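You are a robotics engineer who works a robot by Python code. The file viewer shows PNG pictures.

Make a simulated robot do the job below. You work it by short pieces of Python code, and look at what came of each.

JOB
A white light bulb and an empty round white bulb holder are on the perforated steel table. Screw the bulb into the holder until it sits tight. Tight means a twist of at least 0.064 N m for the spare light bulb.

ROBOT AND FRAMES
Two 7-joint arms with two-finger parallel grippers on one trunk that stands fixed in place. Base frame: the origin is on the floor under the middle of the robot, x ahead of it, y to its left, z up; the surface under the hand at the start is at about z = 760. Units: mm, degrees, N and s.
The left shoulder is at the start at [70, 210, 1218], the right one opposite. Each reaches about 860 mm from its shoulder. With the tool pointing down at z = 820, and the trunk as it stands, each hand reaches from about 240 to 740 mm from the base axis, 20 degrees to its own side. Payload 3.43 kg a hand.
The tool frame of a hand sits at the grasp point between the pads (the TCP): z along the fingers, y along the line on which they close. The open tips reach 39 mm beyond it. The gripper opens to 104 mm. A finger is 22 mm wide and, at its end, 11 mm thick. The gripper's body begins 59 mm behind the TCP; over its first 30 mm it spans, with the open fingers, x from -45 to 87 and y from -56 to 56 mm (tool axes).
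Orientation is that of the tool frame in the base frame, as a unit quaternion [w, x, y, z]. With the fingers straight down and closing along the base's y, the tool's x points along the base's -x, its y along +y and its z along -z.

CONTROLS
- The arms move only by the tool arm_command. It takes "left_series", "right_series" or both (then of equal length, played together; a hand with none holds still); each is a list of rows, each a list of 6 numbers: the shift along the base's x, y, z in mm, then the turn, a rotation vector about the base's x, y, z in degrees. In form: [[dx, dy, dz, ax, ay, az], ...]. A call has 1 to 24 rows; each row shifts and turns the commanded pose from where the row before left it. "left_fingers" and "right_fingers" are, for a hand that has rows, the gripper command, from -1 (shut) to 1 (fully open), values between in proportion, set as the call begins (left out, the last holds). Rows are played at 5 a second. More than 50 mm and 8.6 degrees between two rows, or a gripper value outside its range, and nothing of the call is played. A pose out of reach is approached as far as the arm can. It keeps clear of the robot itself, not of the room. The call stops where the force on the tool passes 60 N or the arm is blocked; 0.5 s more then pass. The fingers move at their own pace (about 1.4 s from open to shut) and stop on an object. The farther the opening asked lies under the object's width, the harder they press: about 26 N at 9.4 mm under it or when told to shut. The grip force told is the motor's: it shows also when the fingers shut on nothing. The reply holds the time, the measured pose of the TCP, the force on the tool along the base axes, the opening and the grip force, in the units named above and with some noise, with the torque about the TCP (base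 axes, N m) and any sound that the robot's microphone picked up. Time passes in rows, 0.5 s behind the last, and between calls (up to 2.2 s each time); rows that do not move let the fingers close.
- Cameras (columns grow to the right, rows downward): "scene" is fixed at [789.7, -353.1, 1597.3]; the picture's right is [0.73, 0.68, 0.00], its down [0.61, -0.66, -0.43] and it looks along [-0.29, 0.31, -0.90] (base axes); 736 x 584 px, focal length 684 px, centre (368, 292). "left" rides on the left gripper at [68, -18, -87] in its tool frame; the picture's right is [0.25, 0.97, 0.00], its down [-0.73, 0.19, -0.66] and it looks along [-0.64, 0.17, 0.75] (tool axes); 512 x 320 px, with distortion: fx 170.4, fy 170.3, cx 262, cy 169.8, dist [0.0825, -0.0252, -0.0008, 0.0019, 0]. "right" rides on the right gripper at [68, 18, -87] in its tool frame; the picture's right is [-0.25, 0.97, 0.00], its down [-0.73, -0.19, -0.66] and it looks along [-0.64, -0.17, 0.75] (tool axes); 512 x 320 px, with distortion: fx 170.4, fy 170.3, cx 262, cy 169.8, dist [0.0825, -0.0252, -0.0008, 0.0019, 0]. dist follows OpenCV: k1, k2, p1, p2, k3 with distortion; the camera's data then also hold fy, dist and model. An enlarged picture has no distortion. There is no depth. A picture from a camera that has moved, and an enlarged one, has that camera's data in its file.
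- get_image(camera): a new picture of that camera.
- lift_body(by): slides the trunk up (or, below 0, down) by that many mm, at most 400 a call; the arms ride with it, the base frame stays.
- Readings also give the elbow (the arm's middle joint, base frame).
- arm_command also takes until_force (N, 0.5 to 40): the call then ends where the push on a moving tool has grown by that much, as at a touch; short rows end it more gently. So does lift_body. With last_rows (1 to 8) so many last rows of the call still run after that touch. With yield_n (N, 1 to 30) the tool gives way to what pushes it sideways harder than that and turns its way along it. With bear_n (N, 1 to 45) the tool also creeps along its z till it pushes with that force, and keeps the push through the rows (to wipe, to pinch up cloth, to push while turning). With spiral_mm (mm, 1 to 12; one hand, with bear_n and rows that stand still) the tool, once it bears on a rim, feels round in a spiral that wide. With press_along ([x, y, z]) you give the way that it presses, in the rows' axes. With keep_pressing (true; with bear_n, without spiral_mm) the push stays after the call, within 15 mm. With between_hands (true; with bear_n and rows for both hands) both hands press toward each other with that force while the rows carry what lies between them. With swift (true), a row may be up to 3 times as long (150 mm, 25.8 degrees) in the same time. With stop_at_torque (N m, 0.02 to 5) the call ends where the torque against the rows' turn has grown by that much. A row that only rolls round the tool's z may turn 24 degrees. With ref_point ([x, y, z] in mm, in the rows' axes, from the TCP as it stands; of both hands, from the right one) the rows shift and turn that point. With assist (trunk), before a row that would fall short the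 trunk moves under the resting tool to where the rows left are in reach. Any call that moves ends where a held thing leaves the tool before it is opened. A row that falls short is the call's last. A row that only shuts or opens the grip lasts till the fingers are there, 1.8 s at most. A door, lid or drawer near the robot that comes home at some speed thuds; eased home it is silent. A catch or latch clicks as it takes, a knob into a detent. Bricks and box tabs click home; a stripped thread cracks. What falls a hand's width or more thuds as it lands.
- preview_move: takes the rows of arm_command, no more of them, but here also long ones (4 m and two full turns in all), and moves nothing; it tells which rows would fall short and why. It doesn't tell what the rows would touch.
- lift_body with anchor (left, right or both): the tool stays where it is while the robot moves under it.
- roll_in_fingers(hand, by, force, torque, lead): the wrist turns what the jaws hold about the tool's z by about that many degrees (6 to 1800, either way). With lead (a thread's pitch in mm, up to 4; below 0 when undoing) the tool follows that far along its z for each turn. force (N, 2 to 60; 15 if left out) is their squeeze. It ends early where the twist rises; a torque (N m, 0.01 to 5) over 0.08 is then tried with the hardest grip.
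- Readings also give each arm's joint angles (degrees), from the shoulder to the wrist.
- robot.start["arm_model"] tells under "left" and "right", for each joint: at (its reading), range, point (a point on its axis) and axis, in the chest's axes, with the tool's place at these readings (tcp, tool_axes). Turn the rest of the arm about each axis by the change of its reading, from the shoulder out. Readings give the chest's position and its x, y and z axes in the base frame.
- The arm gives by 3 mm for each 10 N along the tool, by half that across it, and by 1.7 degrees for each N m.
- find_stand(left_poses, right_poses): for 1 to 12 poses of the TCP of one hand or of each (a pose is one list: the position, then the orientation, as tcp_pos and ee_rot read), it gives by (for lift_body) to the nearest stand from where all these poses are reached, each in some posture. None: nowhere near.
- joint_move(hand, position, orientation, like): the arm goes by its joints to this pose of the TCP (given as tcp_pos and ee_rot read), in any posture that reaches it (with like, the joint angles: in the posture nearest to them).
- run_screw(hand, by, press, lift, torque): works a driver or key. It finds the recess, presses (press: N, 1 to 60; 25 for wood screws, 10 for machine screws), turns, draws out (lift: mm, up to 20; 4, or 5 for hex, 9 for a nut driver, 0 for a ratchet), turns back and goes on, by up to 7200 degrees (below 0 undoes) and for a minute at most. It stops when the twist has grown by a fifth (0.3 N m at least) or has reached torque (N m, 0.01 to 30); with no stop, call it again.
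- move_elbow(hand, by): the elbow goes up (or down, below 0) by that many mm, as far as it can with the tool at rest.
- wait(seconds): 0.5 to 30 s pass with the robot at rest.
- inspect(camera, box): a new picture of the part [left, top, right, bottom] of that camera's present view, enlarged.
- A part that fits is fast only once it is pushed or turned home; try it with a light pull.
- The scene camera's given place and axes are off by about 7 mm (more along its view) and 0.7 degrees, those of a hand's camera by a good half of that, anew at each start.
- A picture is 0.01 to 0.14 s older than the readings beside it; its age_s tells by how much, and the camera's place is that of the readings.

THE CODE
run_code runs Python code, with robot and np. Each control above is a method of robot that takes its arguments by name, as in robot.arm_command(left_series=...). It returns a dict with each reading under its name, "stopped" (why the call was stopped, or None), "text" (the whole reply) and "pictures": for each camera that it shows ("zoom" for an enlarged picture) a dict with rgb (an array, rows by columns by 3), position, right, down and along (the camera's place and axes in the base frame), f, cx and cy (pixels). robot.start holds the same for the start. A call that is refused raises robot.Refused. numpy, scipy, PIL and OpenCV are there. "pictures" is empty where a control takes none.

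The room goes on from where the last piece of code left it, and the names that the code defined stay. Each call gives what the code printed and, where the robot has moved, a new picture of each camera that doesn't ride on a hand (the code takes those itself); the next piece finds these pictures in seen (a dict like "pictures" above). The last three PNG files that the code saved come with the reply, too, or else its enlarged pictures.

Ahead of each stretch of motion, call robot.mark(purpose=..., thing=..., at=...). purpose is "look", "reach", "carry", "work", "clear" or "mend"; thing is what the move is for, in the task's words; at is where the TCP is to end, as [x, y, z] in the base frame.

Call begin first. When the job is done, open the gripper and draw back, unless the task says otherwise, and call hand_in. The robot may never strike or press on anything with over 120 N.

Request:
begin()

```text
The code runs in /workdir/runs/start0.
time_s: 0.0
left_tcp_pos: [445.0, -9.5, 1101.8]
left_ee_rot: [-0.001, 0.001, 1.0, 0.001]
left_contact_force: [0.3, 0.5, -0.2]
left_torque: [-0.01, 0.0, -0.01]
left_gripper_width: 103.9
left_grip_force: 0.0
left_joint angles: [128.5, 4.7, -110.6, 103.8, -63.9, 33.1, -170.3]
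left_elbow: [354.9, 211.6, 1429.5]
right_tcp_pos: [541.5, -211.4, 993.2]
right_ee_rot: [-0.001, 0.0, 1.0, 0.001]
right_contact_force: [-0.9, -0.4, -0.4]
right_torque: [0.04, -0.01, -0.01]
right_gripper_width: 103.9
right_grip_force: 0.1
right_joint angles: [115.8, 28.0, -125.8, 95.2, -65.0, 20.3, 154.6]
right_elbow: [370.3, -354.8, 1343.7]
trunk travel left (down, up): [-713.0, 227.0]
chest position: [5.5, -0.8, 1219.4]
chest axes: [[1.0, 0.0, -0.0043], [0.0, 1.0, 0.001], [0.0043, -0.001, 1.0]]
at 0 s; pictures: scene
```

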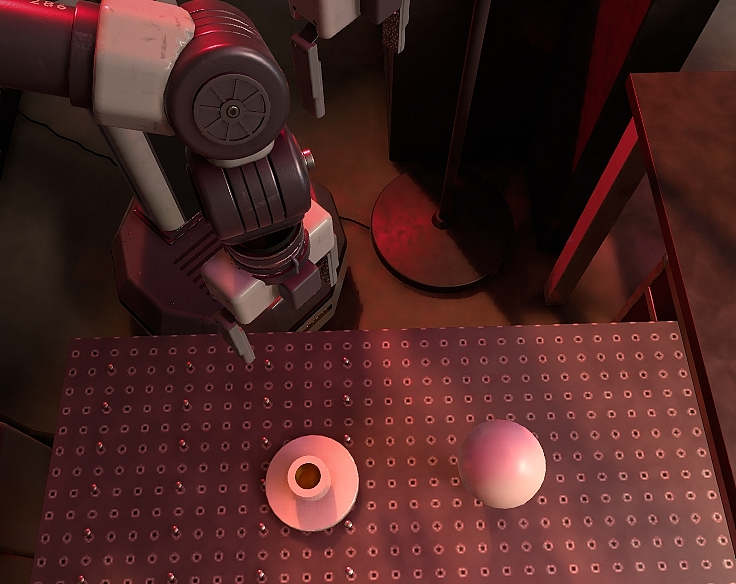

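```python
from PIL import Image
import json
print(robot.start.keys())
print({k:v for k,v in robot.start.items() if k not in('pictures','text')})
p=robot.start['pictures']['scene']
print({k:v for k,v in p.items() if k!='rgb'})
z1=robot.inspect(camera='scene',box=[250,420,380,545])
z2=robot.inspect(camera='scene',box=[440,400,570,525])
for n,z in (('z1',z1),('z2',z2)):
    print(z['text'])
    Image.fromarray(z['pictures']['zoom']['rgb']).save(n+'.png')
L=robot.get_image(camera='left');R=robot.get_image(camera='right')
print(L['text']);print(R['text'])
Image.fromarray(np.vstack([L['pictures']['left']['rgb'],R['pictures']['right']['rgb']])).resize((1024,1280)).save('h.png')
```

```text
dict_keys(['stopped', 'text', 'time_s', 'left_tcp_pos', 'left_ee_rot', 'left_contact_force', 'left_torque', 'left_gripper_width', 'left_grip_force', 'left_joint angles', 'left_elbow', 'right_tcp_pos', 'right_ee_rot', 'right_contact_force', 'right_torque', 'right_gripper_width', 'right_grip_force', 'right_joint angles', 'right_elbow', 'trunk travel left (down, up)', 'chest position', 'chest axes', 'pictures', 'arm_model'])
{'stopped': None, 'time_s': 0.0, 'left_tcp_pos': [445.0, -9.5, 1101.8], 'left_ee_rot': [-0.001, 0.001, 1.0, 0.001], 'left_contact_force': [0.3, 0.5, -0.2], 'left_torque': [-0.01, 0.0, -0.01], 'left_gripper_width': 103.9, 'left_grip_force': 0.0, 'left_joint angles': [128.5, 4.7, -110.6, 103.8, -63.9, 33.1, -170.3], 'left_elbow': [354.9, 211.6, 1429.5], 'right_tcp_pos': [541.5, -211.4, 993.2], 'right_ee_rot': [-0.001, 0.0, 1.0, 0.001], 'right_contact_force': [-0.9, -0.4, -0.4], 'right_torque': [0.04, -0.01, -0.01], 'right_gripper_width': 103.9, 'right_grip_force': 0.1, 'right_joint angles': [115.8, 28.0, -125.8, 95.2, -65.0, 20.3, 154.6], 'right_elbow': [370.3, -354.8, 1343.7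], 'trunk travel left (down, up)': [-713.0, 227.0], 'chest position': [5.5, -0.8, 1219.4], 'chest axes': [[1.0, 0.0, -0.0043], [0.0, 1.0, 0.001], [0.0043, -0.001, 1.0]], 'arm_model': {'left': {'at': [128.5, 4.73, -110.56, 103.77, -63.94, 33.08, -170.25], 'range': [[-66.0, 170.0], [-23.0, 147.0], [-147.0, 147.0], [2.0, 144.0], [-84.0, 84.0], [-115.0, 115.0], [-172.0, 172.0]], 'point': [[64.7, 140.0, 0.4], [64.7, 210.7, 0.3], [147.5, 219.5, 66.8], [349.2, 211.9, 215.0], [393.6, 0.9, 149.9], [434.8, -6.1, 86.8], [435.2, -6.2, 31.8]], 'axis': [[0.0, -1.0, 0.001], [-0.6259, 0.0008, 0.7799], [-0.7772, -0.0831, -0.6237], [0.5634, 0.3493, -0.7487], [-0.8216, 0.1414, -0.5523], [0.1693, 0.9856, 0.0004], [-0.0078, 0.0009, 1.0]], 'slides': [False, False, False, False, False, False, False], 'tcp': [436.3, -6.3, -112.7], 'tool_axes': [[-1.0, 0.0, -0.0078], [0.0, 1.0, -0.0009], [0.0078, -0.0009, -1.0]]}, 'right': {'at': [115.82, 28.04, -125.81, 95.24, -65.02, 20.31, 154.57], 'range': [[-66.0, 170.0], [-23.0, 147.0], [-147.0, 147.0], [2.0, 144.0], [-84.0, 84.0], [-115.0, 115.0], [-172.0, 172.0]], 'point': [[64.7, -137.7, 0.7], [64.7, -208.3, 0.7], [149.2, -258.4, 42.1], [364.5, -353.5, 127.8], [507.1, -197.1, 50.9], [531.4, -208.5, -20.0], [531.8, -208.5, -75.0]], 'axis': [[0.0, -1.0, 0.001], [0.4395, -0.0009, -0.8983], [0.7929, -0.4696, 0.3884], [-0.1094, 0.5173, 0.8488], [0.8443, -0.4023, 0.354], [0.4294, 0.9031, 0.0024], [0.0077, -0.001, -1.0]], 'slides': [False, False, False, False, False, False, False], 'tcp': [532.9, -208.6, -219.4], 'tool_axes': [[-1.0, -0.0001, -0.0077], [-0.0001, 1.0, -0.001], [0.0077, -0.001, -1.0]]}}}
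{'position': array([ 789.7, -353.1, 1597.3]), 'right': array([0.7346, 0.6785, 0.    ]), 'down': array([ 0.613 , -0.6638, -0.4285]), 'along': array([-0.2907,  0.3148, -0.9036]), 'f': 683.8, 'cx': 368.0, 'cy': 292.0, 'age_s': 0.035}
4.67 times; it has an f, cx and cy of its own
4.67 times; it has an f, cx and cy of its own
taken
taken
at 0 s; pictures: z1.png, z2.png, h.png
```

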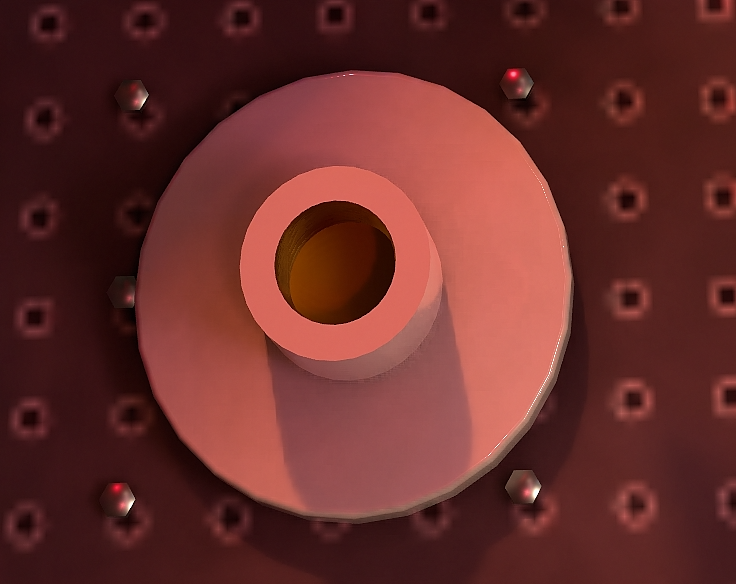

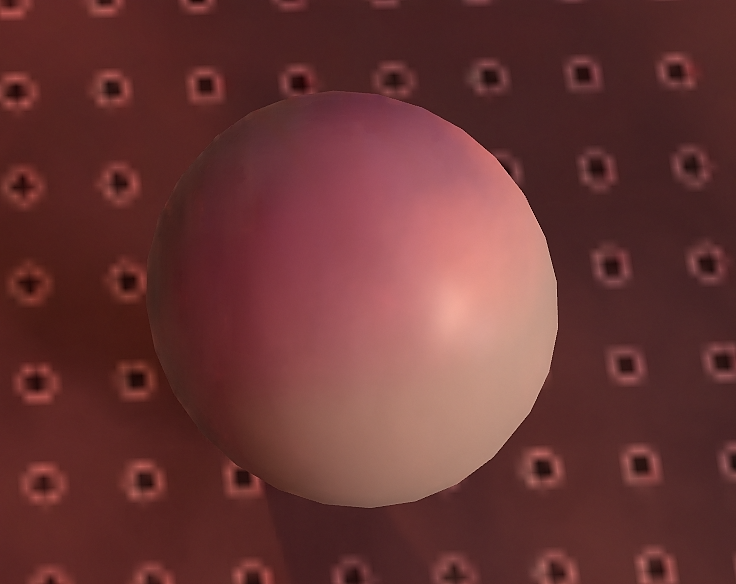

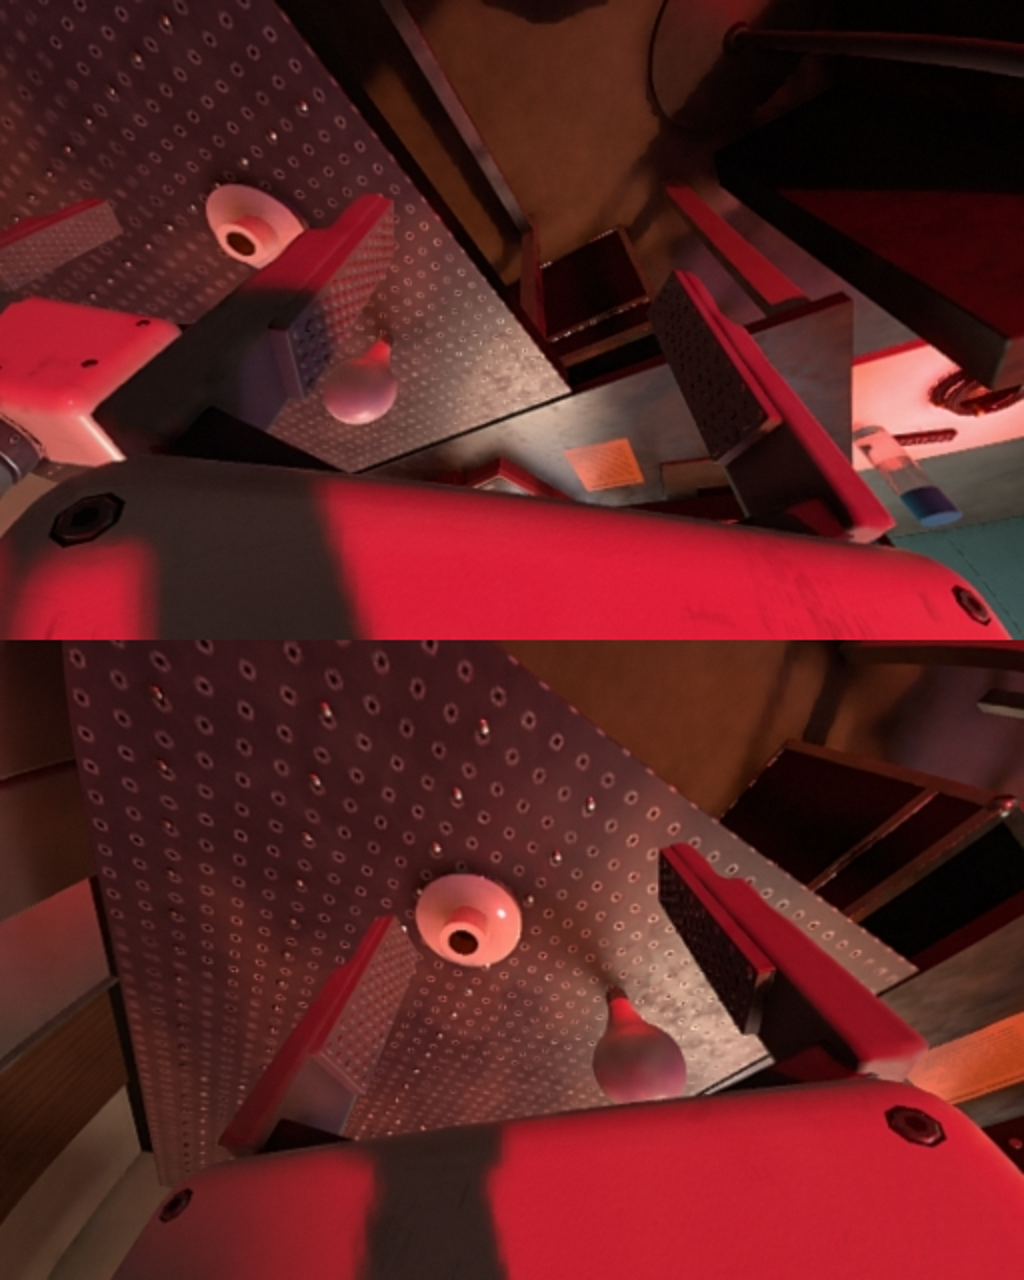

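```python
def cam(p): return {k:(np.round(v,4).tolist() if isinstance(v,np.ndarray) else v) for k,v in p.items() if k!='rgb'}
def gam(im,g=0.6): return (255*(im/255.)**g).astype(np.uint8)
rb=robot.inspect(camera='right',box=[270,155,370,240])['pictures']['zoom']
rh=robot.inspect(camera='right',box=[190,105,280,175])['pictures']['zoom']
lb=robot.inspect(camera='left',box=[90,80,230,220])['pictures']['zoom']
for n,z in (('rb',rb),('rh',rh),('lb',lb)):
    print(n,z['rgb'].shape,cam(z))
    im=Image.fromarray(gam(z['rgb'],0.7)); im.resize((im.width*2,im.height*2),Image.BICUBIC).save(n+'.png')
print(cam(z1['pictures']['zoom']),cam(z2['pictures']['zoom']))
print(cam(R['pictures']['right']))
```

```text
rb (320, 512, 3) {'position': [472.6, -190.9, 1079.0], 'right': [0.2529, 0.9675, 0.0016], 'down': [0.73, -0.1919, 0.6559], 'along': [0.635, -0.1648, -0.7548], 'f': 648.1, 'cx': 42.0, 'cy': 56.1, 'age_s': 0.046}
rh (320, 512, 3) {'position': [472.6, -190.9, 1079.0], 'right': [0.2529, 0.9675, 0.0016], 'down': [0.73, -0.1919, 0.6559], 'along': [0.635, -0.1648, -0.7548], 'f': 788.1, 'cx': 379.0, 'cy': 295.9, 'age_s': 0.046}
lb (320, 512, 3) {'position': [377.1, -25.3, 1188.3], 'right': [-0.2525, 0.9676, 0.0005], 'down': [0.7299, 0.1901, 0.6566], 'along': [0.6352, 0.1661, -0.7542], 'f': 396.2, 'cx': 482.8, 'cy': 204.0, 'age_s': 0.04}
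{'position': [789.7, -353.1, 1597.3], 'right': [0.7346, 0.6785, 0.0], 'down': [0.613, -0.6638, -0.4285], 'along': [-0.2907, 0.3148, -0.9036], 'f': 3194.9, 'cx': 615.6, 'cy': -598.0, 'age_s': 0.035} {'position': [789.7, -353.1, 1597.3], 'right': [0.7346, 0.6785, 0.0], 'down': [0.613, -0.6638, -0.4285], 'along': [-0.2907, 0.3148, -0.9036], 'f': 3194.9, 'cx': -272.1, 'cy': -504.6, 'age_s': 0.035}
{'position': [472.6, -190.9, 1079.0], 'right': [0.2529, 0.9675, 0.0016], 'down': [0.73, -0.1919, 0.6559], 'along': [0.635, -0.1648, -0.7548], 'f': 170.4, 'cx': 262.0, 'cy': 169.8, 'fy': 170.3, 'dist': [0.0825, -0.0252, -0.0008, 0.0019, 0.0], 'model': 'radial', 'age_s': 0.046}
at 0 s; pictures: rb.png, rh.png, lb.png
```

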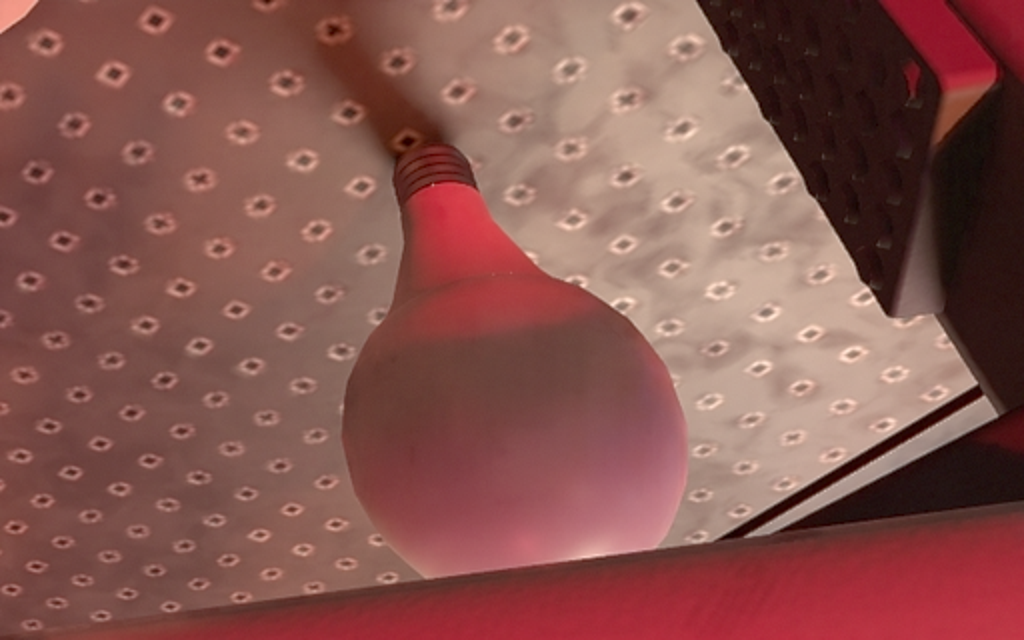

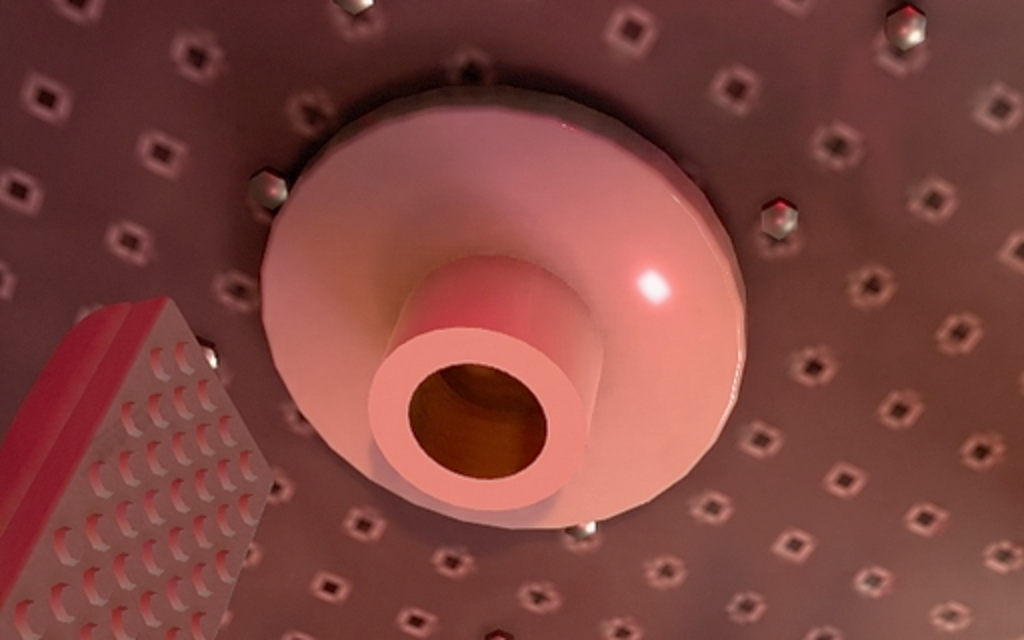

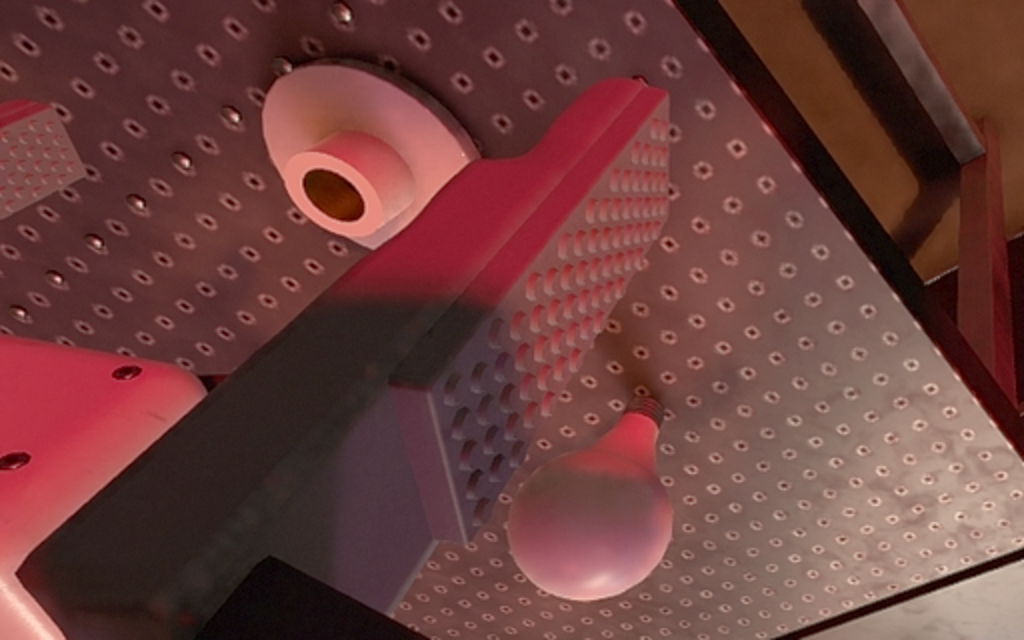

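```python
import cv2
from scipy.optimize import least_squares
from scipy import ndimage as ndi
from scipy.spatial.transform import Rotation as Rot
sh=z1['pictures']['zoom']; sb=z2['pictures']['zoom']
def ray(p,u,v):
    d=np.array(p['along'])+np.array(p['right'])*(u-p['cx'])/p['f']+np.array(p['down'])*(v-p['cy'])/p['f']
    return np.array(p['position'],float),d/np.linalg.norm(d)
def proj(p,X):
    X=np.atleast_2d(X)-np.array(p['position'])
    z=X@np.array(p['along'])
    return np.c_[p['cx']+p['f']*(X@np.array(p['right']))/z,p['cy']+p['f']*(X@np.array(p['down']))/z]
def tri(rs):
    A=np.zeros((3,3));b=np.zeros(3)
    for o,d in rs:
        M=np.eye(3)-np.outer(d,d);A+=M;b+=M@o
    X=np.linalg.solve(A,b)
    return X,[np.round((np.eye(3)-np.outer(d,d))@(o-X),1) for o,d in rs]
def atz(r,z): o,d=r; return o+d*(z-o[2])/d[2]
print('hole',tri([ray(sh,335.5,262.5),ray(rh,239,210.5),ray(lb,166.7,97.5)]))
print('hole hands',tri([ray(rh,239,210.5),ray(lb,166.7,97.5)]))
def cone(p,pts):
    D=np.array([ray(p,*q)[1] for q in pts])
    a=np.linalg.lstsq(D,np.ones(len(D)),rcond=None)[0]
    n=np.linalg.norm(a); return (np.array(p['position']),a/n),np.arccos(1/n)
c1=cone(sb,[(147,290),(340,91),(557,300),(370,507),(200,155),(500,160),(505,448),(205,440)])
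c2=cone(rb,np.array([(342,430),(350,375),(375,535),(420,573),(688,440),(672,375),(630,318),(670,535)])/2)
c3=cone(lb,np.array([(508,525),(672,515),(585,601),(535,470),(648,572),(525,570)])/2)
X,e=tri([c[0] for c in (c1,c2,c3)]);print('bulb',X,e)
for c in (c1,c2,c3): print(2*np.linalg.norm(X-c[0][0])*np.sin(c[1]))
print('hands',tri([c2[0],c3[0]]))
print('captop',tri([ray(rb,440/2,205/2),ray(lb,642/2,423/2)]))
print('stud',tri([ray(rh,268/2,190/2),ray(lb,282/2,66/2),ray(sh,131,95)]))
H=tri([ray(sh,335.5,262.5),ray(rh,239,210.5),ray(lb,166.7,97.5)])[0]
d=(H-sh['position'])@sh['along'];print(120*d/sh['f'],190*d/sh['f'],436*(d+40)/sh['f'])
```

```text
hole (array([ 641.30205318, -294.76221384,  805.75460403]), [array([ 0.8,  1.1, -0.1]), array([ 0.1, -0.5,  0.3]), array([-0.9, -0.6, -0.2])])
hole hands (array([ 641.07156758, -295.46317004,  805.5309461 ]), [array([0.5, 0.1, 0.3]), array([-0.5, -0.1, -0.3])])
bulb [ 794.10395312 -152.15564922  868.22563872] [array([0. , 1.2, 0.3]), array([-0.1, -1.4, -0.4]), array([0.1, 0.2, 0. ])]
90.97479662958612
90.73233876582212
90.63074789435605
hands (array([ 797.81499546, -153.09573654,  865.41580202]), [array([-0.,  0., -0.]), array([ 0., -0.,  0.])])
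captop (array([ 802.59891826, -152.75995976,  769.54093964]), [array([ 0.5, -0.1,  0.5]), array([-0.5,  0.1, -0.5])])
stud (array([ 576.61402468, -303.12537235,  812.10704793]), [array([ 1.6, -6.7,  3.7]), array([-2.6,  3.1, -3.6]), array([ 1. ,  3.5, -0. ])])
29.17441314656775 46.19282081539893 111.45906756867355
at 0 s; pictures: none, as the robot has not moved
```

```python
def qd(yaw):
    r=Rot.from_euler('z',yaw,degrees=True)*Rot.from_quat([0,1,0,0]); x,y,z,w=r.as_quat(); return [w,x,y,z]
for yaw in (0,45,-45,90,-90):
    for hand in ('right','left'):
        try:
            r=robot.find_stand(**{hand+'_poses':[[796,-152,868]+qd(yaw),[796,-152,975]+qd(yaw),[641,-295,950]+qd(yaw),[641,-295,895]+qd(yaw)]})
            print(hand,yaw,r['text'])
        except Exception as e: print(e)
def projd(p,X):
    X=np.atleast_2d(X)-np.array(p['position'])
    z=X@np.array(p['along']);x=X@np.array(p['right'])/z;y=X@np.array(p['down'])/z
    if 'dist' in p:
        k1,k2,p1,p2,k3=p['dist'];r2=x*x+y*y;k=1+k1*r2+k2*r2**2
        x,y=x*k+2*p1*x*y+p2*(r2+2*x*x),y*k+p1*(r2+2*y*y)+2*p2*x*y
    return np.c_[p['cx']+p['f']*x,p['cy']+p.get('fy',p['f'])*y]
def rect(p,z,x0=450,x1=950,y0=-520,y1=-20,s=1.3):
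    xs=np.arange(x0,x1,1/s);ys=np.arange(y1,y0,-1/s)
    XX,YY=np.meshgrid(xs,ys);uv=projd(p,np.c_[XX.ravel(),YY.ravel(),np.full(XX.size,z)])-0.5
    return cv2.remap(p['rgb'],uv[:,0].reshape(XX.shape).astype(np.float32),uv[:,1].reshape(XX.shape).astype(np.float32),cv2.INTER_CUBIC)
S0=robot.inspect(camera='scene',box=[200,320,600,584])['pictures']['zoom']
R0=robot.inspect(camera='right',box=[150,50,370,230])['pictures']['zoom']
L0=robot.inspect(camera='left',box=[60,40,270,230])['pictures']['zoom']
Image.fromarray(gam(np.hstack([rect(p,755) for p in (S0,R0,L0)]))).save('rect.png')
```

```text
right 0 by: None
left 0 by: None
right 45 by: None
left 45 by: None
right -45 by: None
left -45 by: None
right 90 by: None
left 90 by: None
right -90 by: None
left -90 by: None
at 0 s; pictures: scene, rect.png
```

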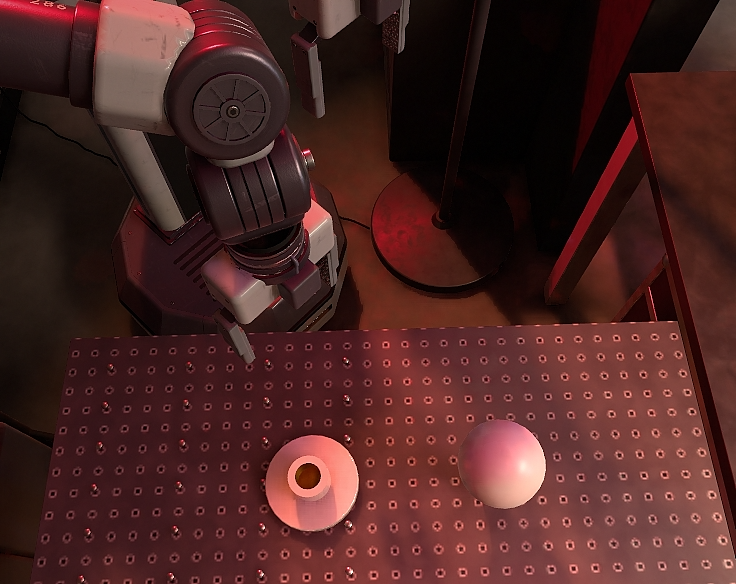

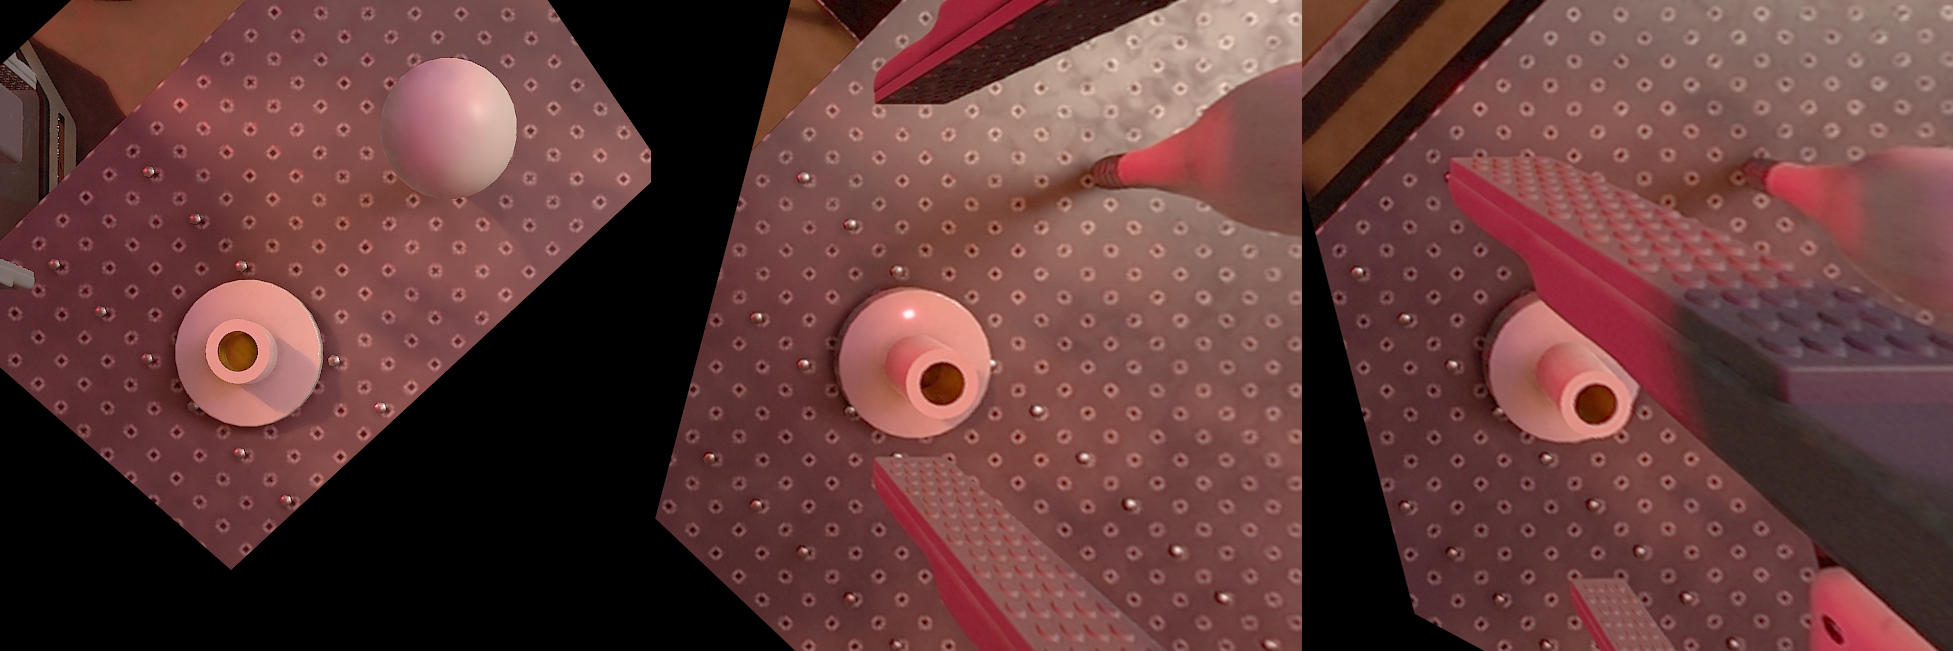

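```python
def holes(p,z=760,x0=430,x1=1000,y0=-560,y1=10,s=2.0,thr=0.55):
    im=rect(p,z,x0,x1,y0,y1,s).astype(np.float32)
    valid=ndi.binary_erosion(im.sum(2)>0,iterations=18)
    g=np.log(im.sum(2)+20)
    yy,xx=np.mgrid[-16:17,-16:17];r=np.hypot(xx,yy)/s
    T=(np.exp(-((r-3.9)/1.1)**2)-1.2*np.exp(-(r/2.2)**4)).astype(np.float32)
    c=cv2.matchTemplate(g,T,cv2.TM_CCOEFF_NORMED);c=np.pad(c,16)*valid
    m=(c==ndi.maximum_filter(c,21))&(c>thr)
    out=[]
    for i,j in zip(*np.nonzero(m)):
        dx=0.5*(c[i,j-1]-c[i,j+1])/(c[i,j-1]-2*c[i,j]+c[i,j+1]);dy=0.5*(c[i-1,j]-c[i+1,j])/(c[i-1,j]-2*c[i,j]+c[i+1,j])
        out.append([x0+(j+dx)/s,y1-(i+dy)/s,z])
    return np.array(out)
from scipy.spatial import cKDTree
def gridfit(P,ref=(715,-158)):
    k=np.argmin(np.linalg.norm(P[:,:2]-ref,axis=1));o=P[k,:2]
    a=np.radians(44.5);B=25.1*np.array([[np.cos(a),np.sin(a)],[-np.sin(a),np.cos(a)]])
    for rad in (80,150,250,500):
        ij=np.round((P[:,:2]-o)@np.linalg.inv(B));e=np.linalg.norm(P[:,:2]-o-ij@B,axis=1)
        ok=(np.linalg.norm(P[:,:2]-o,axis=1)<rad)&(e<3.5)
        M=np.linalg.lstsq(np.c_[ij[ok],np.ones(ok.sum())],P[ok,:2],rcond=None)[0];B=M[:2];o=M[2]
    return o,B,ij,ok,e
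G={}
for n,p in (('S',S0),('R',R0),('L',L0)):
    P=holes(p);o,B,ij,ok,e=gridfit(P,(750,-120));G[n]=(p,P,ij,ok)
    print(n,len(P),ok.sum(),o,np.linalg.norm(B,axis=1),np.degrees(np.arctan2(B[:,1],B[:,0])),e[ok].mean())
AM=robot.start['arm_model']
def fk(q,hand='right'):
    m=AM[hand];Rm=np.eye(3);t=np.zeros(3);pts=[]
    for i in range(7):
        a=np.array(m['axis'][i]);pt=np.array(m['point'][i]);pts.append(Rm@pt+t)
        Ri=Rot.from_rotvec(a/np.linalg.norm(a)*np.radians(q[i]-m['at'][i])).as_matrix()
        t=Rm@(pt-Ri@pt)+t;Rm=Rm@Ri
    return Rm@np.array(m['tcp'])+t,Rm@np.array(m['tool_axes']).T,pts
for e in (2,10,20,30,40,50,60):
    q=list(AM['right']['at']);q[3]=e;_,_,pts=fk(q);print(e,np.linalg.norm(pts[5]-pts[1]))
```

```text
S 158 158 [ 732.31601765 -103.19293599] [25.24956682 25.24938383] [ 44.46978617 134.44807594] 0.31367970448365673
R 281 281 [ 745.42848998 -124.22355172] [24.85661746 24.87486127] [ 45.03570424 134.90174236] 0.46506378406101123
L 189 189 [ 744.72607996 -119.46452991] [25.24761431 25.08841083] [ 45.19838984 135.25011567] 0.5448340539485983
2 615.1940888113594
10 617.2287872445045
20 615.7064705819338
30 609.6805881790696
40 599.2024875855705
50 584.3619911984799
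60 565.2875909968201
at 0 s; pictures: none, as the robot has not moved
```

```python
def edge_refine(p,uv,nrm,w=5,sig=0.8):
    im=np.stack([ndi.gaussian_filter(np.sqrt(p['rgb'][...,c].astype(float)),sig) for c in range(3)],-1)
    out=[];st=[]
    ts=np.arange(-w,w+.01,0.2)
    for a,n in zip(uv,nrm):
        q=a[None]+ts[:,None]*n[None]-0.5
        if q.min()<1 or q[:,0].max()>im.shape[1]-2 or q[:,1].max()>im.shape[0]-2: out.append(a);st.append(0);continue
        v=np.stack([ndi.map_coordinates(im[...,c],[q[:,1],q[:,0]],order=1) for c in range(3)],-1)
        g=ndi.gaussian_filter1d(np.linalg.norm(np.gradient(v,axis=0),axis=1),2);k=np.argmax(g)
        out.append(a+ts[k]*n);st.append(g[k]*5 if 1<k<len(ts)-2 else 0)
    return np.array(out),np.array(st)
def normals(uv):
    t=np.roll(uv,-1,0)-np.roll(uv,1,0);t/=np.linalg.norm(t,axis=1)[:,None];return np.c_[t[:,1],-t[:,0]]
def cone_outline(p,ax,ang,n=90):
    u=np.cross(ax,[0,0,1.]);u/=np.linalg.norm(u);v=np.cross(ax,u);th=np.linspace(0,2*np.pi,n,endpoint=False)
    D=np.cos(ang)*ax+np.sin(ang)*(np.cos(th)[:,None]*u+np.sin(th)[:,None]*v)
    return projd(p,np.array(p['position'])+100*D)
def circ(C,r,n=60):
    th=np.linspace(0,2*np.pi,n,endpoint=False);return np.array(C)+r*np.c_[np.cos(th),np.sin(th),0*th]
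def rays(p,uv):
    uv=np.atleast_2d(uv).astype(float)
    if 'dist' in p:
        xy=cv2.undistortPointsIter(uv.reshape(-1,1,2),np.array([[p['f'],0,p['cx']],[0,p['fy'],p['cy']],[0,0,1.]]),np.array(p['dist']),None,None,(3,50,1e-8)).reshape(-1,2) if hasattr(cv2,'undistortPointsIter') else cv2.undistortPoints(uv.reshape(-1,1,2),np.array([[p['f'],0,p['cx']],[0,p['fy'],p['cy']],[0,0,1.]]),np.array(p['dist'])).reshape(-1,2)
    else: xy=(uv-[p['cx'],p['cy']])/p['f']
    d=np.array(p['along'])+xy[:,:1]*np.array(p['right'])+xy[:,1:]*np.array(p['down'])
    return d/np.linalg.norm(d,axis=1)[:,None]
def sphere_pts(p,ax,ang,w=4,tol=1.2):
    uv=cone_outline(p,ax,ang);q,st=edge_refine(p,uv,normals(uv),w);ok=st>0.12
    D=rays(p,q)
    for t in (3,2,tol,tol):
        a=np.linalg.lstsq(D[ok],np.ones(ok.sum()),rcond=None)[0];n=np.linalg.norm(a)
        e=(np.arccos(D@a/n)-np.arccos(1/n))*p['f'];ok=(st>0.12)&(abs(e)<t)
    return q[ok]
obs=[]  # (camname, pic, kind, data)
vis=[]
for n,p,c in (('S',sb,c1),('R',rb,c2),('L',lb,c3)):
    q=sphere_pts(p,c[0][1],c[1]);obs.append((n,p,'sph',q));print(n,len(q))
for n,p,cuv in (('S',sh,(335.5,262.5)),('R',rh,(239,210.5)),('L',lb,(166.7,97.5))):
    C=atz(ray(p,*cuv),806)
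    for kind,r_ in (('in',14.6),('out',23.1)):
        uv=projd(p,circ(C,r_));q,st=edge_refine(p,uv,normals(uv),3);obs.append((n,p,kind,q[st>0.3]));print(n,kind,(st>0.3).sum())
for n in 'SRL':
    p,P,ij,ok=G[n];off=np.array([0,1]) if n=='S' else np.array([0,0])
    obs.append((n,p,'grid',(projd(p,P[ok]),ij[ok]+off)))
def corr(p,e):
    A=np.array([p['right'],p['down'],p['along']],float).T
    q=dict(p);q['position']=np.array(p['position'])+A@e[:3];A2=A@Rot.from_rotvec(np.radians(e[3:6])).as_matrix()
    q['right'],q['down'],q['along']=A2.T;return q
def gridpts(g,ij):
    a=np.radians(g[3]);B=g[4]*np.array([[np.cos(a),np.sin(a)],[-np.sin(a),np.cos(a)]])
    return np.c_[g[:2]+ij@B,np.full(len(ij),g[2])]
def resid(x,obs,verbose=False):
    E={'S':x[0:6],'R':x[6:12],'L':x[12:18]};g=x[18:23];Bc=x[23:26];Br=x[26];Hc=x[27:30];ri,ro=x[30:32]
    r=[E['S']/[4,4,7,.4,.4,.4],E['R']/[2.3,2.3,3,.25,.25,.25],E['L']/[2.3,2.3,3,.25,.25,.25],[(g[2]-760)/5]]
    for n,p,kind,dat in obs:
        q=corr(p,E[n]);o=q['position']
        if kind=='grid':
            D=rays(q,dat[0]);X=o+D*((g[2]-o[2])/D[:,2])[:,None];e=(X-gridpts(g,dat[1]))[:,:2].ravel();s=0.6
        elif kind=='sph':
            D=rays(q,dat);e=np.linalg.norm(np.cross(D,Bc-o),axis=1)-Br;s=0.6
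        else:
            D=rays(q,dat);X=o+D*((Hc[2]-o[2])/D[:,2])[:,None];e=np.linalg.norm(X-Hc,axis=1)-(ri if kind=='in' else ro);s=0.6
        if verbose: print(n,kind,len(e),round(e.mean(),2),round(e.std(),2))
        r.append(e/s)
    return np.concatenate(r)
x0=np.r_[np.zeros(18),745,-122,760,45,25,795,-152,867,45.4,641,-295,806,14.6,23.1]
sol=least_squares(resid,x0,args=(obs,),loss='soft_l1',f_scale=2);x=sol.x;resid(x,obs,True)
sd=np.sqrt(np.diag(np.linalg.inv(sol.jac.T@sol.jac)))
np.set_printoptions(precision=2,suppress=True,linewidth=150)
def rep(x,sd):
    for nm,s in (('S',slice(0,6)),('R',slice(6,12)),('L',slice(12,18)),('grid',slice(18,23)),('bulb',slice(23,27)),('holder',slice(27,32))): print(nm,x[s],sd[s])
rep(x,sd)
rc=robot.inspect(camera='right',box=[290,165,330,195])['pictures']['zoom']
im=Image.fromarray(gam(rc['rgb'],0.6)); im.resize((1024,640),Image.BICUBIC).save('rc.png');print(cam(rc))
Image.fromarray(gam(sh['rgb'][170:360,240:430],0.45)).resize((760,760),Image.BICUBIC).save('hole.png')
rh2=robot.inspect(camera='right',box=[215,140,247,162])['pictures']['zoom']
im=Image.fromarray(gam(rh2['rgb'],0.45)); im.resize((1024,640),Image.BICUBIC).save('rh2.png');print(cam(rh2))
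```

```text
S 76
R 70
L 78
S in 60
S out 60
R in 60
R out 50
L in 60
L out 55
S sph 76 -0.02 0.15
R sph 70 -0.06 0.31
L sph 78 0.07 0.5
S in 60 0.15 0.06
S out 60 -0.12 0.12
R in 60 0.09 0.18
R out 50 0.06 0.31
L in 60 -0.25 0.23
L out 55 0.11 0.51
S grid 316 -0.0 0.23
R grid 562 0.0 0.23
L grid 378 -0.0 0.23
S [-0.6  -1.13 13.89  0.09 -0.34 -0.42] [2.24 2.54 6.53 0.08 0.09 0.16]
R [ 0.65  0.08 -4.86 -0.11  0.15  0.03] [1.8  1.6  2.54 0.02 0.11 0.13]
L [-2.01 -0.29  6.29 -0.12 -0.45  0.01] [2.05 1.6  2.89 0.02 0.11 0.13]
grid [ 741.51 -122.37  766.84   44.97   24.68] [3.31 1.8  3.88 0.17 0.25]
bulb [ 785.04 -152.12  876.93   44.06] [3.64 1.88 3.02 0.45]
holder [ 637.89 -291.98  813.37   14.23   22.73] [2.57 2.42 3.49 0.15 0.23]
{'position': [472.6, -190.9, 1079.0], 'right': [0.2529, 0.9675, 0.0016], 'down': [0.73, -0.1919, 0.6559], 'along': [0.635, -0.1648, -0.7548], 'f': 1829.3, 'cx': -253.5, 'cy': 50.8, 'age_s': 0.046}
{'position': [472.6, -190.9, 1079.0], 'right': [0.2529, 0.9675, 0.0016], 'down': [0.73, -0.1919, 0.6559], 'along': [0.635, -0.1648, -0.7548], 'f': 2392.6, 'cx': 689.2, 'cy': 422.9, 'age_s': 0.046}
at 0 s; pictures: rc.png, hole.png, rh2.png
```

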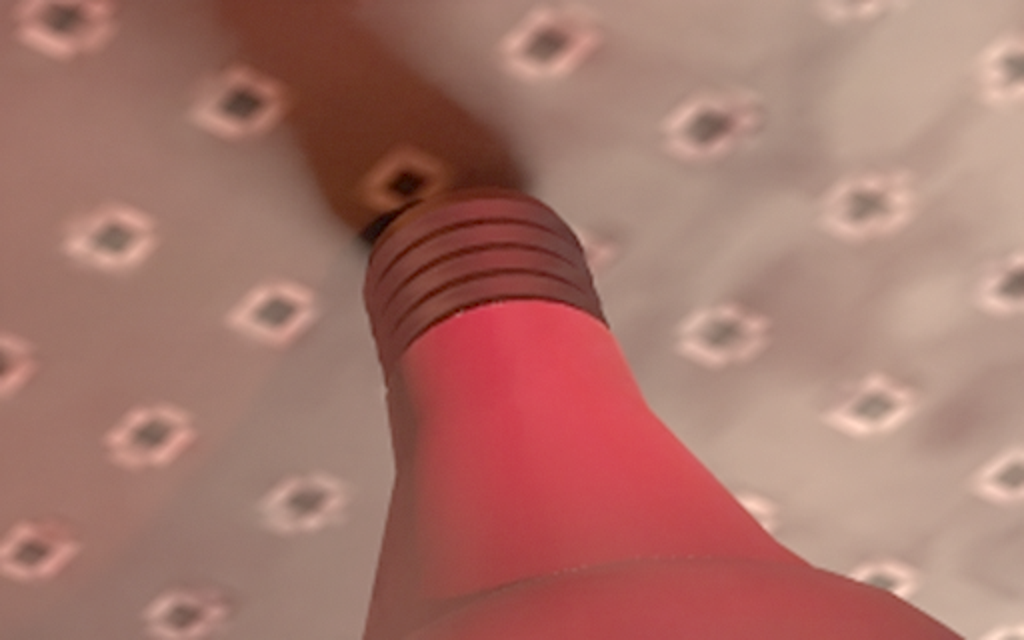

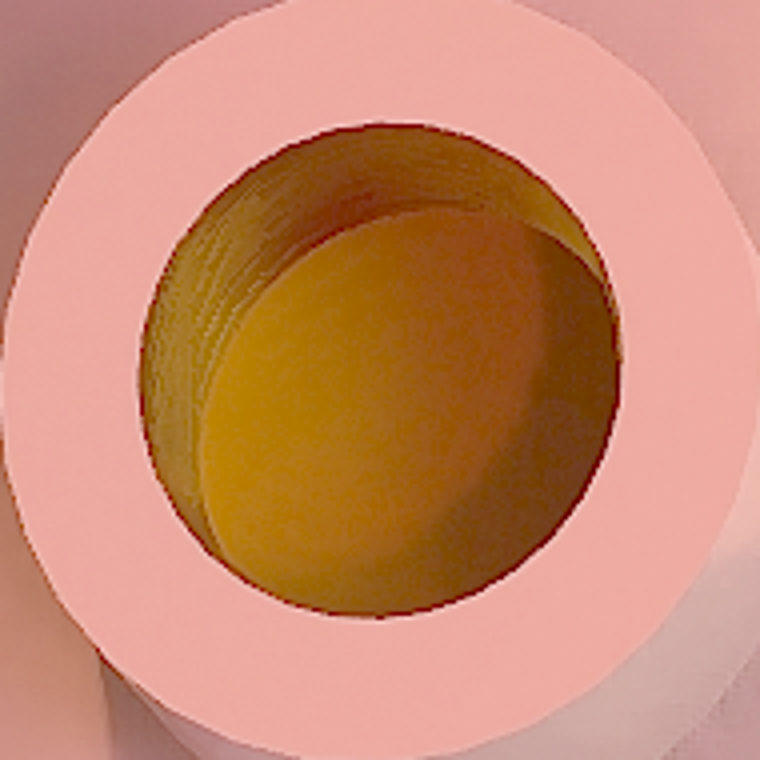

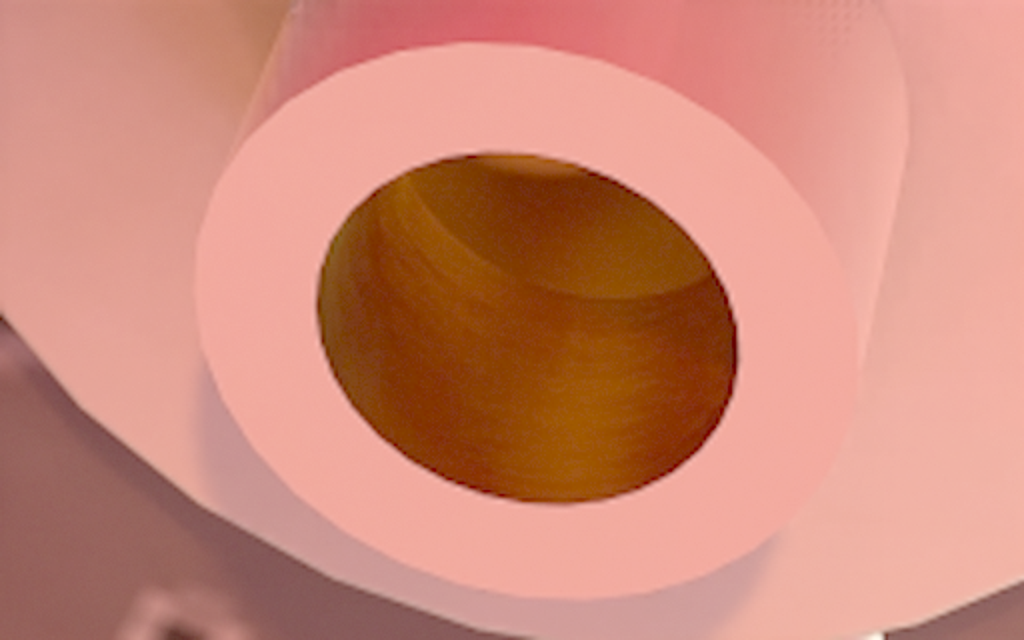

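```python
def Rt(tilt,az=0,roll=0):
    return Rot.from_euler('z',az,degrees=True)*Rot.from_euler('y',-tilt,degrees=True)*Rot.from_quat([0,1,0,0])*Rot.from_euler('z',roll,degrees=True)
def q2R(q): return Rot.from_quat([q[1],q[2],q[3],q[0]])
def R2q(r): x,y,z,w=r.as_quat(); return [float(w),float(x),float(y),float(z)]
def row(p0,r0,p1,r1): return [float(v) for v in np.r_[np.array(p1)-p0,(r1*r0.inv()).as_rotvec(degrees=True)]]
p0=np.array(robot.start['right_tcp_pos']);r0=q2R(robot.start['right_ee_rot'])
Bc=np.array([792,-152,872.])
for tilt in (40,45,50,55,60):
    r1=Rt(tilt,4);zt=r1.apply([0,0,1])
    W=[(p0,r0),(Bc-110*zt,r1),(Bc,r1),(Bc+[-15,-10,75],r1),(np.array([640,-293,945.]),Rt(tilt,-8)),(np.array([640,-293,905.]),Rt(tilt,-8)),(np.array([640,-293,905.]),Rt(0,-8))]
    rows=[row(*W[i],*W[i+1]) for i in range(len(W)-1)]
    print(tilt,robot.preview_move(right_series=rows)['text'])
for tilt in (0,10,20,25,30,35,40,45):
    print(tilt,robot.find_stand(right_poses=[list(Bc)+R2q(Rt(tilt,4))])['text'])
```

```text
40 every row is in reach
45 every row is in reach
50 every row is in reach
55 every row is in reach
60 every row is in reach
0 by: None
10 by: None
20 by: None
25 by: None
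30 by: None
35 by: -100.0
40 by: -200.0
45 by: -200.0
at 0 s; pictures: scene
```

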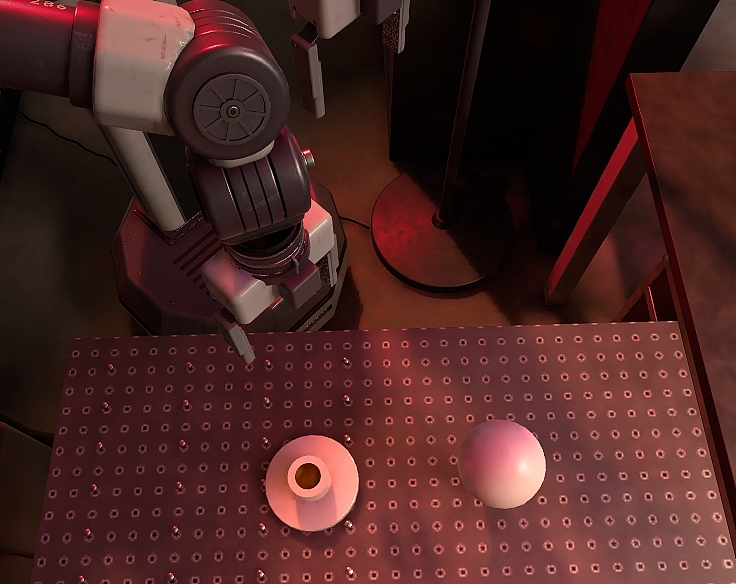

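```python
CH=np.array(robot.start['chest position']);CA=np.array(robot.start['chest axes']).T
def fkb(q,hand='right',dz=0):
    p,Rm,pts=fk(q,hand);c=CH+[0,0,dz];return c+CA@p,CA@Rm,[c+CA@a for a in pts]
OFF={h:np.array(robot.start[h+'_tcp_pos'])-fkb(AM[h]['at'],h)[0] for h in ('left','right')};print(OFF)
def ik(p,r,q0,hand='right',dz=0):
    lo,hi=np.array(AM[hand]['range']).T
    def f(q):
        a,Rm,_=fkb(q,hand,dz);return np.r_[a+OFF[hand]-p,3*(Rot.from_matrix(Rm)*r.inv()).as_rotvec(degrees=True),0.03*(q-q0)]
    s=least_squares(f,np.clip(q0,lo+.1,hi-.1),bounds=(lo,hi));return s.x,np.linalg.norm(s.fun[:6])
def follow(W,q,hand='right',dz=0,n=5):
    for i in range(len(W)-1):
        rw=np.array(row(*W[i],*W[i+1]))
        for k in range(1,n+1):
            q,e=ik(W[i][0]+rw[:3]*k/n,Rot.from_rotvec(rw[3:]*k/n,degrees=True)*W[i][1],q,hand,dz)
        print('  ',np.round(q),round(e,1),np.round(fkb(q,hand,dz)[2][3]))
    return q
for dz,tilt in ((0,45),(-100,42),(-150,42),(-200,42)):
    r1=Rt(tilt,4);zt=r1.apply([0,0,1])
    W=[(p0+[0,0,dz],r0),(Bc-110*zt,r1),(Bc,r1),(Bc+[-15,-10,75],r1),(np.array([640,-293,945.]),Rt(tilt,-8)),(np.array([640,-293,905.]),Rt(tilt,-8)),(np.array([640,-293,905.]),Rt(0,-8))]
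    print(dz,tilt);follow(W,np.array(AM['right']['at']),dz=dz)
```

```text
{'left': array([ 3.68, -2.51, -3.02]), 'right': array([ 4.04, -2.22, -4.3 ])}
0 45
   [ 102.   23. -128.   85.  -33.  -25.  146.] 0.0 [ 403. -325. 1272.]
   [  87.   11. -131.   50.  -23.  -10.  137.] 0.0 [ 422. -254. 1184.]
   [  98.   17. -129.   65.  -30.  -13.  140.] 0.0 [ 416. -290. 1250.]
   [ 107.   41. -134.  103.  -36.  -35.  151.] 0.0 [ 346. -426. 1283.]
   [ 102.   40. -135.  100.  -30.  -38.  149.] 0.0 [ 354. -422. 1257.]
   [ 101.   20. -139.   56.  -55.   33.  140.] 0.0 [ 409. -312. 1263.]
-100 42
   [ 114.   23. -125.   85.  -45.  -12.  149.] 0.0 [ 387. -322. 1239.]
   [ 100.   13. -128.   57.  -34.   -4.  140.] 0.0 [ 420. -265. 1159.]
   [ 109.   17. -126.   65.  -40.   -3.  141.] 0.0 [ 405. -287. 1214.]
   [ 120.   41. -130.  105.  -50.  -22.  156.] 0.0 [ 323. -427. 1245.]
   [ 115.   41. -131.  104.  -46.  -26.  155.] 0.0 [ 333. -426. 1223.]
   [ 112.   19. -140.   57.  -64.   39.  136.] 0.0 [ 396. -309. 1225.]
-150 42
   [ 119.   22. -123.   84.  -48.   -7.  149.] 0.0 [ 375. -320. 1217.]
   [ 105.   13. -127.   59.  -38.   -2.  140.] 0.0 [ 415. -267. 1141.]
   [ 113.   16. -126.   64.  -44.    1.  141.] 0.0 [ 397. -284. 1192.]
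   [ 126.   41. -129.  104.  -54.  -16.  157.] 0.0 [ 310. -425. 1222.]
   [ 122.   41. -130.  105.  -51.  -21.  157.] 0.0 [ 321. -426. 1201.]
   [ 117.   17. -143.   55.  -67.   45.  133.] 0.0 [ 389. -298. 1202.]
-200 42
   [ 123.   21. -123.   81.  -51.   -2.  148.] 0.0 [ 364. -315. 1192.]
   [ 110.   13. -127.   59.  -42.    2.  140.] 0.0 [ 407. -266. 1120.]
   [ 118.   15. -125.   61.  -47.    6.  140.] 0.0 [ 388. -277. 1167.]
   [ 132.   40. -127.  102.  -58.  -10.  156.] 0.0 [ 297. -420. 1196.]
   [ 127.   41. -129.  104.  -55.  -15.  157.] 0.0 [ 307. -424. 1177.]
   [ 120.   14. -147.   49.  -72.   53.  127.] 0.1 [ 385. -278. 1172.]
at 0 s; pictures: none, as the robot has not moved
```

```python
def ease(n):
    t=np.linspace(0,1,n+1);return np.diff(0.5*t+0.5*(3*t**2-2*t**3))
def seg(pa,ra,pb,rb_,n):
    rw=np.array(row(pa,ra,pb,rb_));return [[float(v) for v in rw*w] for w in ease(n)]
def brief(r):
    print('\n'.join(l for l in r['text'].split('\n') if not l.startswith(('left_','chest axes','trunk'))))
RG=Rt(45,3);zt=RG.apply([0,0,1])
pre=Bc-115*zt
robot.mark(purpose='reach',thing='light bulb',at=[float(v) for v in Bc])
r=robot.arm_command(right_series=seg(p0,r0,pre,RG,9),right_fingers=1);print(r['text'])
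cp,cr=pre.copy(),RG
R1f=robot.get_image(camera='right');brief(R1f);R1f=R1f['pictures']['right']
def save(p,n,k=2,g=0.7):
    im=Image.fromarray(gam(p['rgb'],g)); im.resize((int(im.width*k),int(im.height*k)),Image.BICUBIC).save(n+'.png')
save(R1f,'r1');print(cam(R1f),pre)
```

```text
time_s: 2.4
left_tcp_pos: [445.0, -9.0, 1102.2]
left_ee_rot: [-0.001, 0.001, 1.0, 0.001]
left_contact_force: [0.4, 0.4, -0.4]
left_torque: [-0.04, -0.01, -0.05]
left_gripper_width: 103.9
left_grip_force: 0.0
left_joint angles: [128.6, 4.8, -110.5, 103.8, -64.0, 33.2, -170.3]
left_elbow: [354.9, 211.6, 1429.5]
right_tcp_pos: [712.1, -155.1, 953.6]
right_ee_rot: [0.382, -0.022, 0.924, 0.009]
right_contact_force: [-0.7, 0.1, -0.3]
right_torque: [0.0, -0.02, 0.02]
right_gripper_width: 103.9
right_grip_force: 0.1
right_joint angles: [99.3, 24.8, -120.6, 85.8, -39.1, -28.0, 144.3]
right_elbow: [399.1, -335.1, 1256.2]
right joints allow a turn about the tool's z of: [220.0, -330.0]
trunk travel left (down, up): [-713.0, 227.0]
chest position: [5.9, -0.6, 1219.4]
chest axes: [[1.0, 0.0, -0.0047], [0.0, 1.0, 0.0008], [0.0047, -0.0008, 1.0]]
taken
{'position': [601.1, -142.4, 966.3], 'right': [0.134, 0.9748, 0.1783], 'down': [0.0624, -0.1879, 0.9802], 'along': [0.989, -0.1202, -0.0861], 'f': 170.4, 'cx': 262.0, 'cy': 169.8, 'fy': 170.3, 'dist': [0.0825, -0.0252, -0.0008, 0.0019, 0.0], 'model': 'radial', 'age_s': 0.029} [ 710.79 -156.26  953.32]
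at 2 s; pictures: scene, r1.png
```

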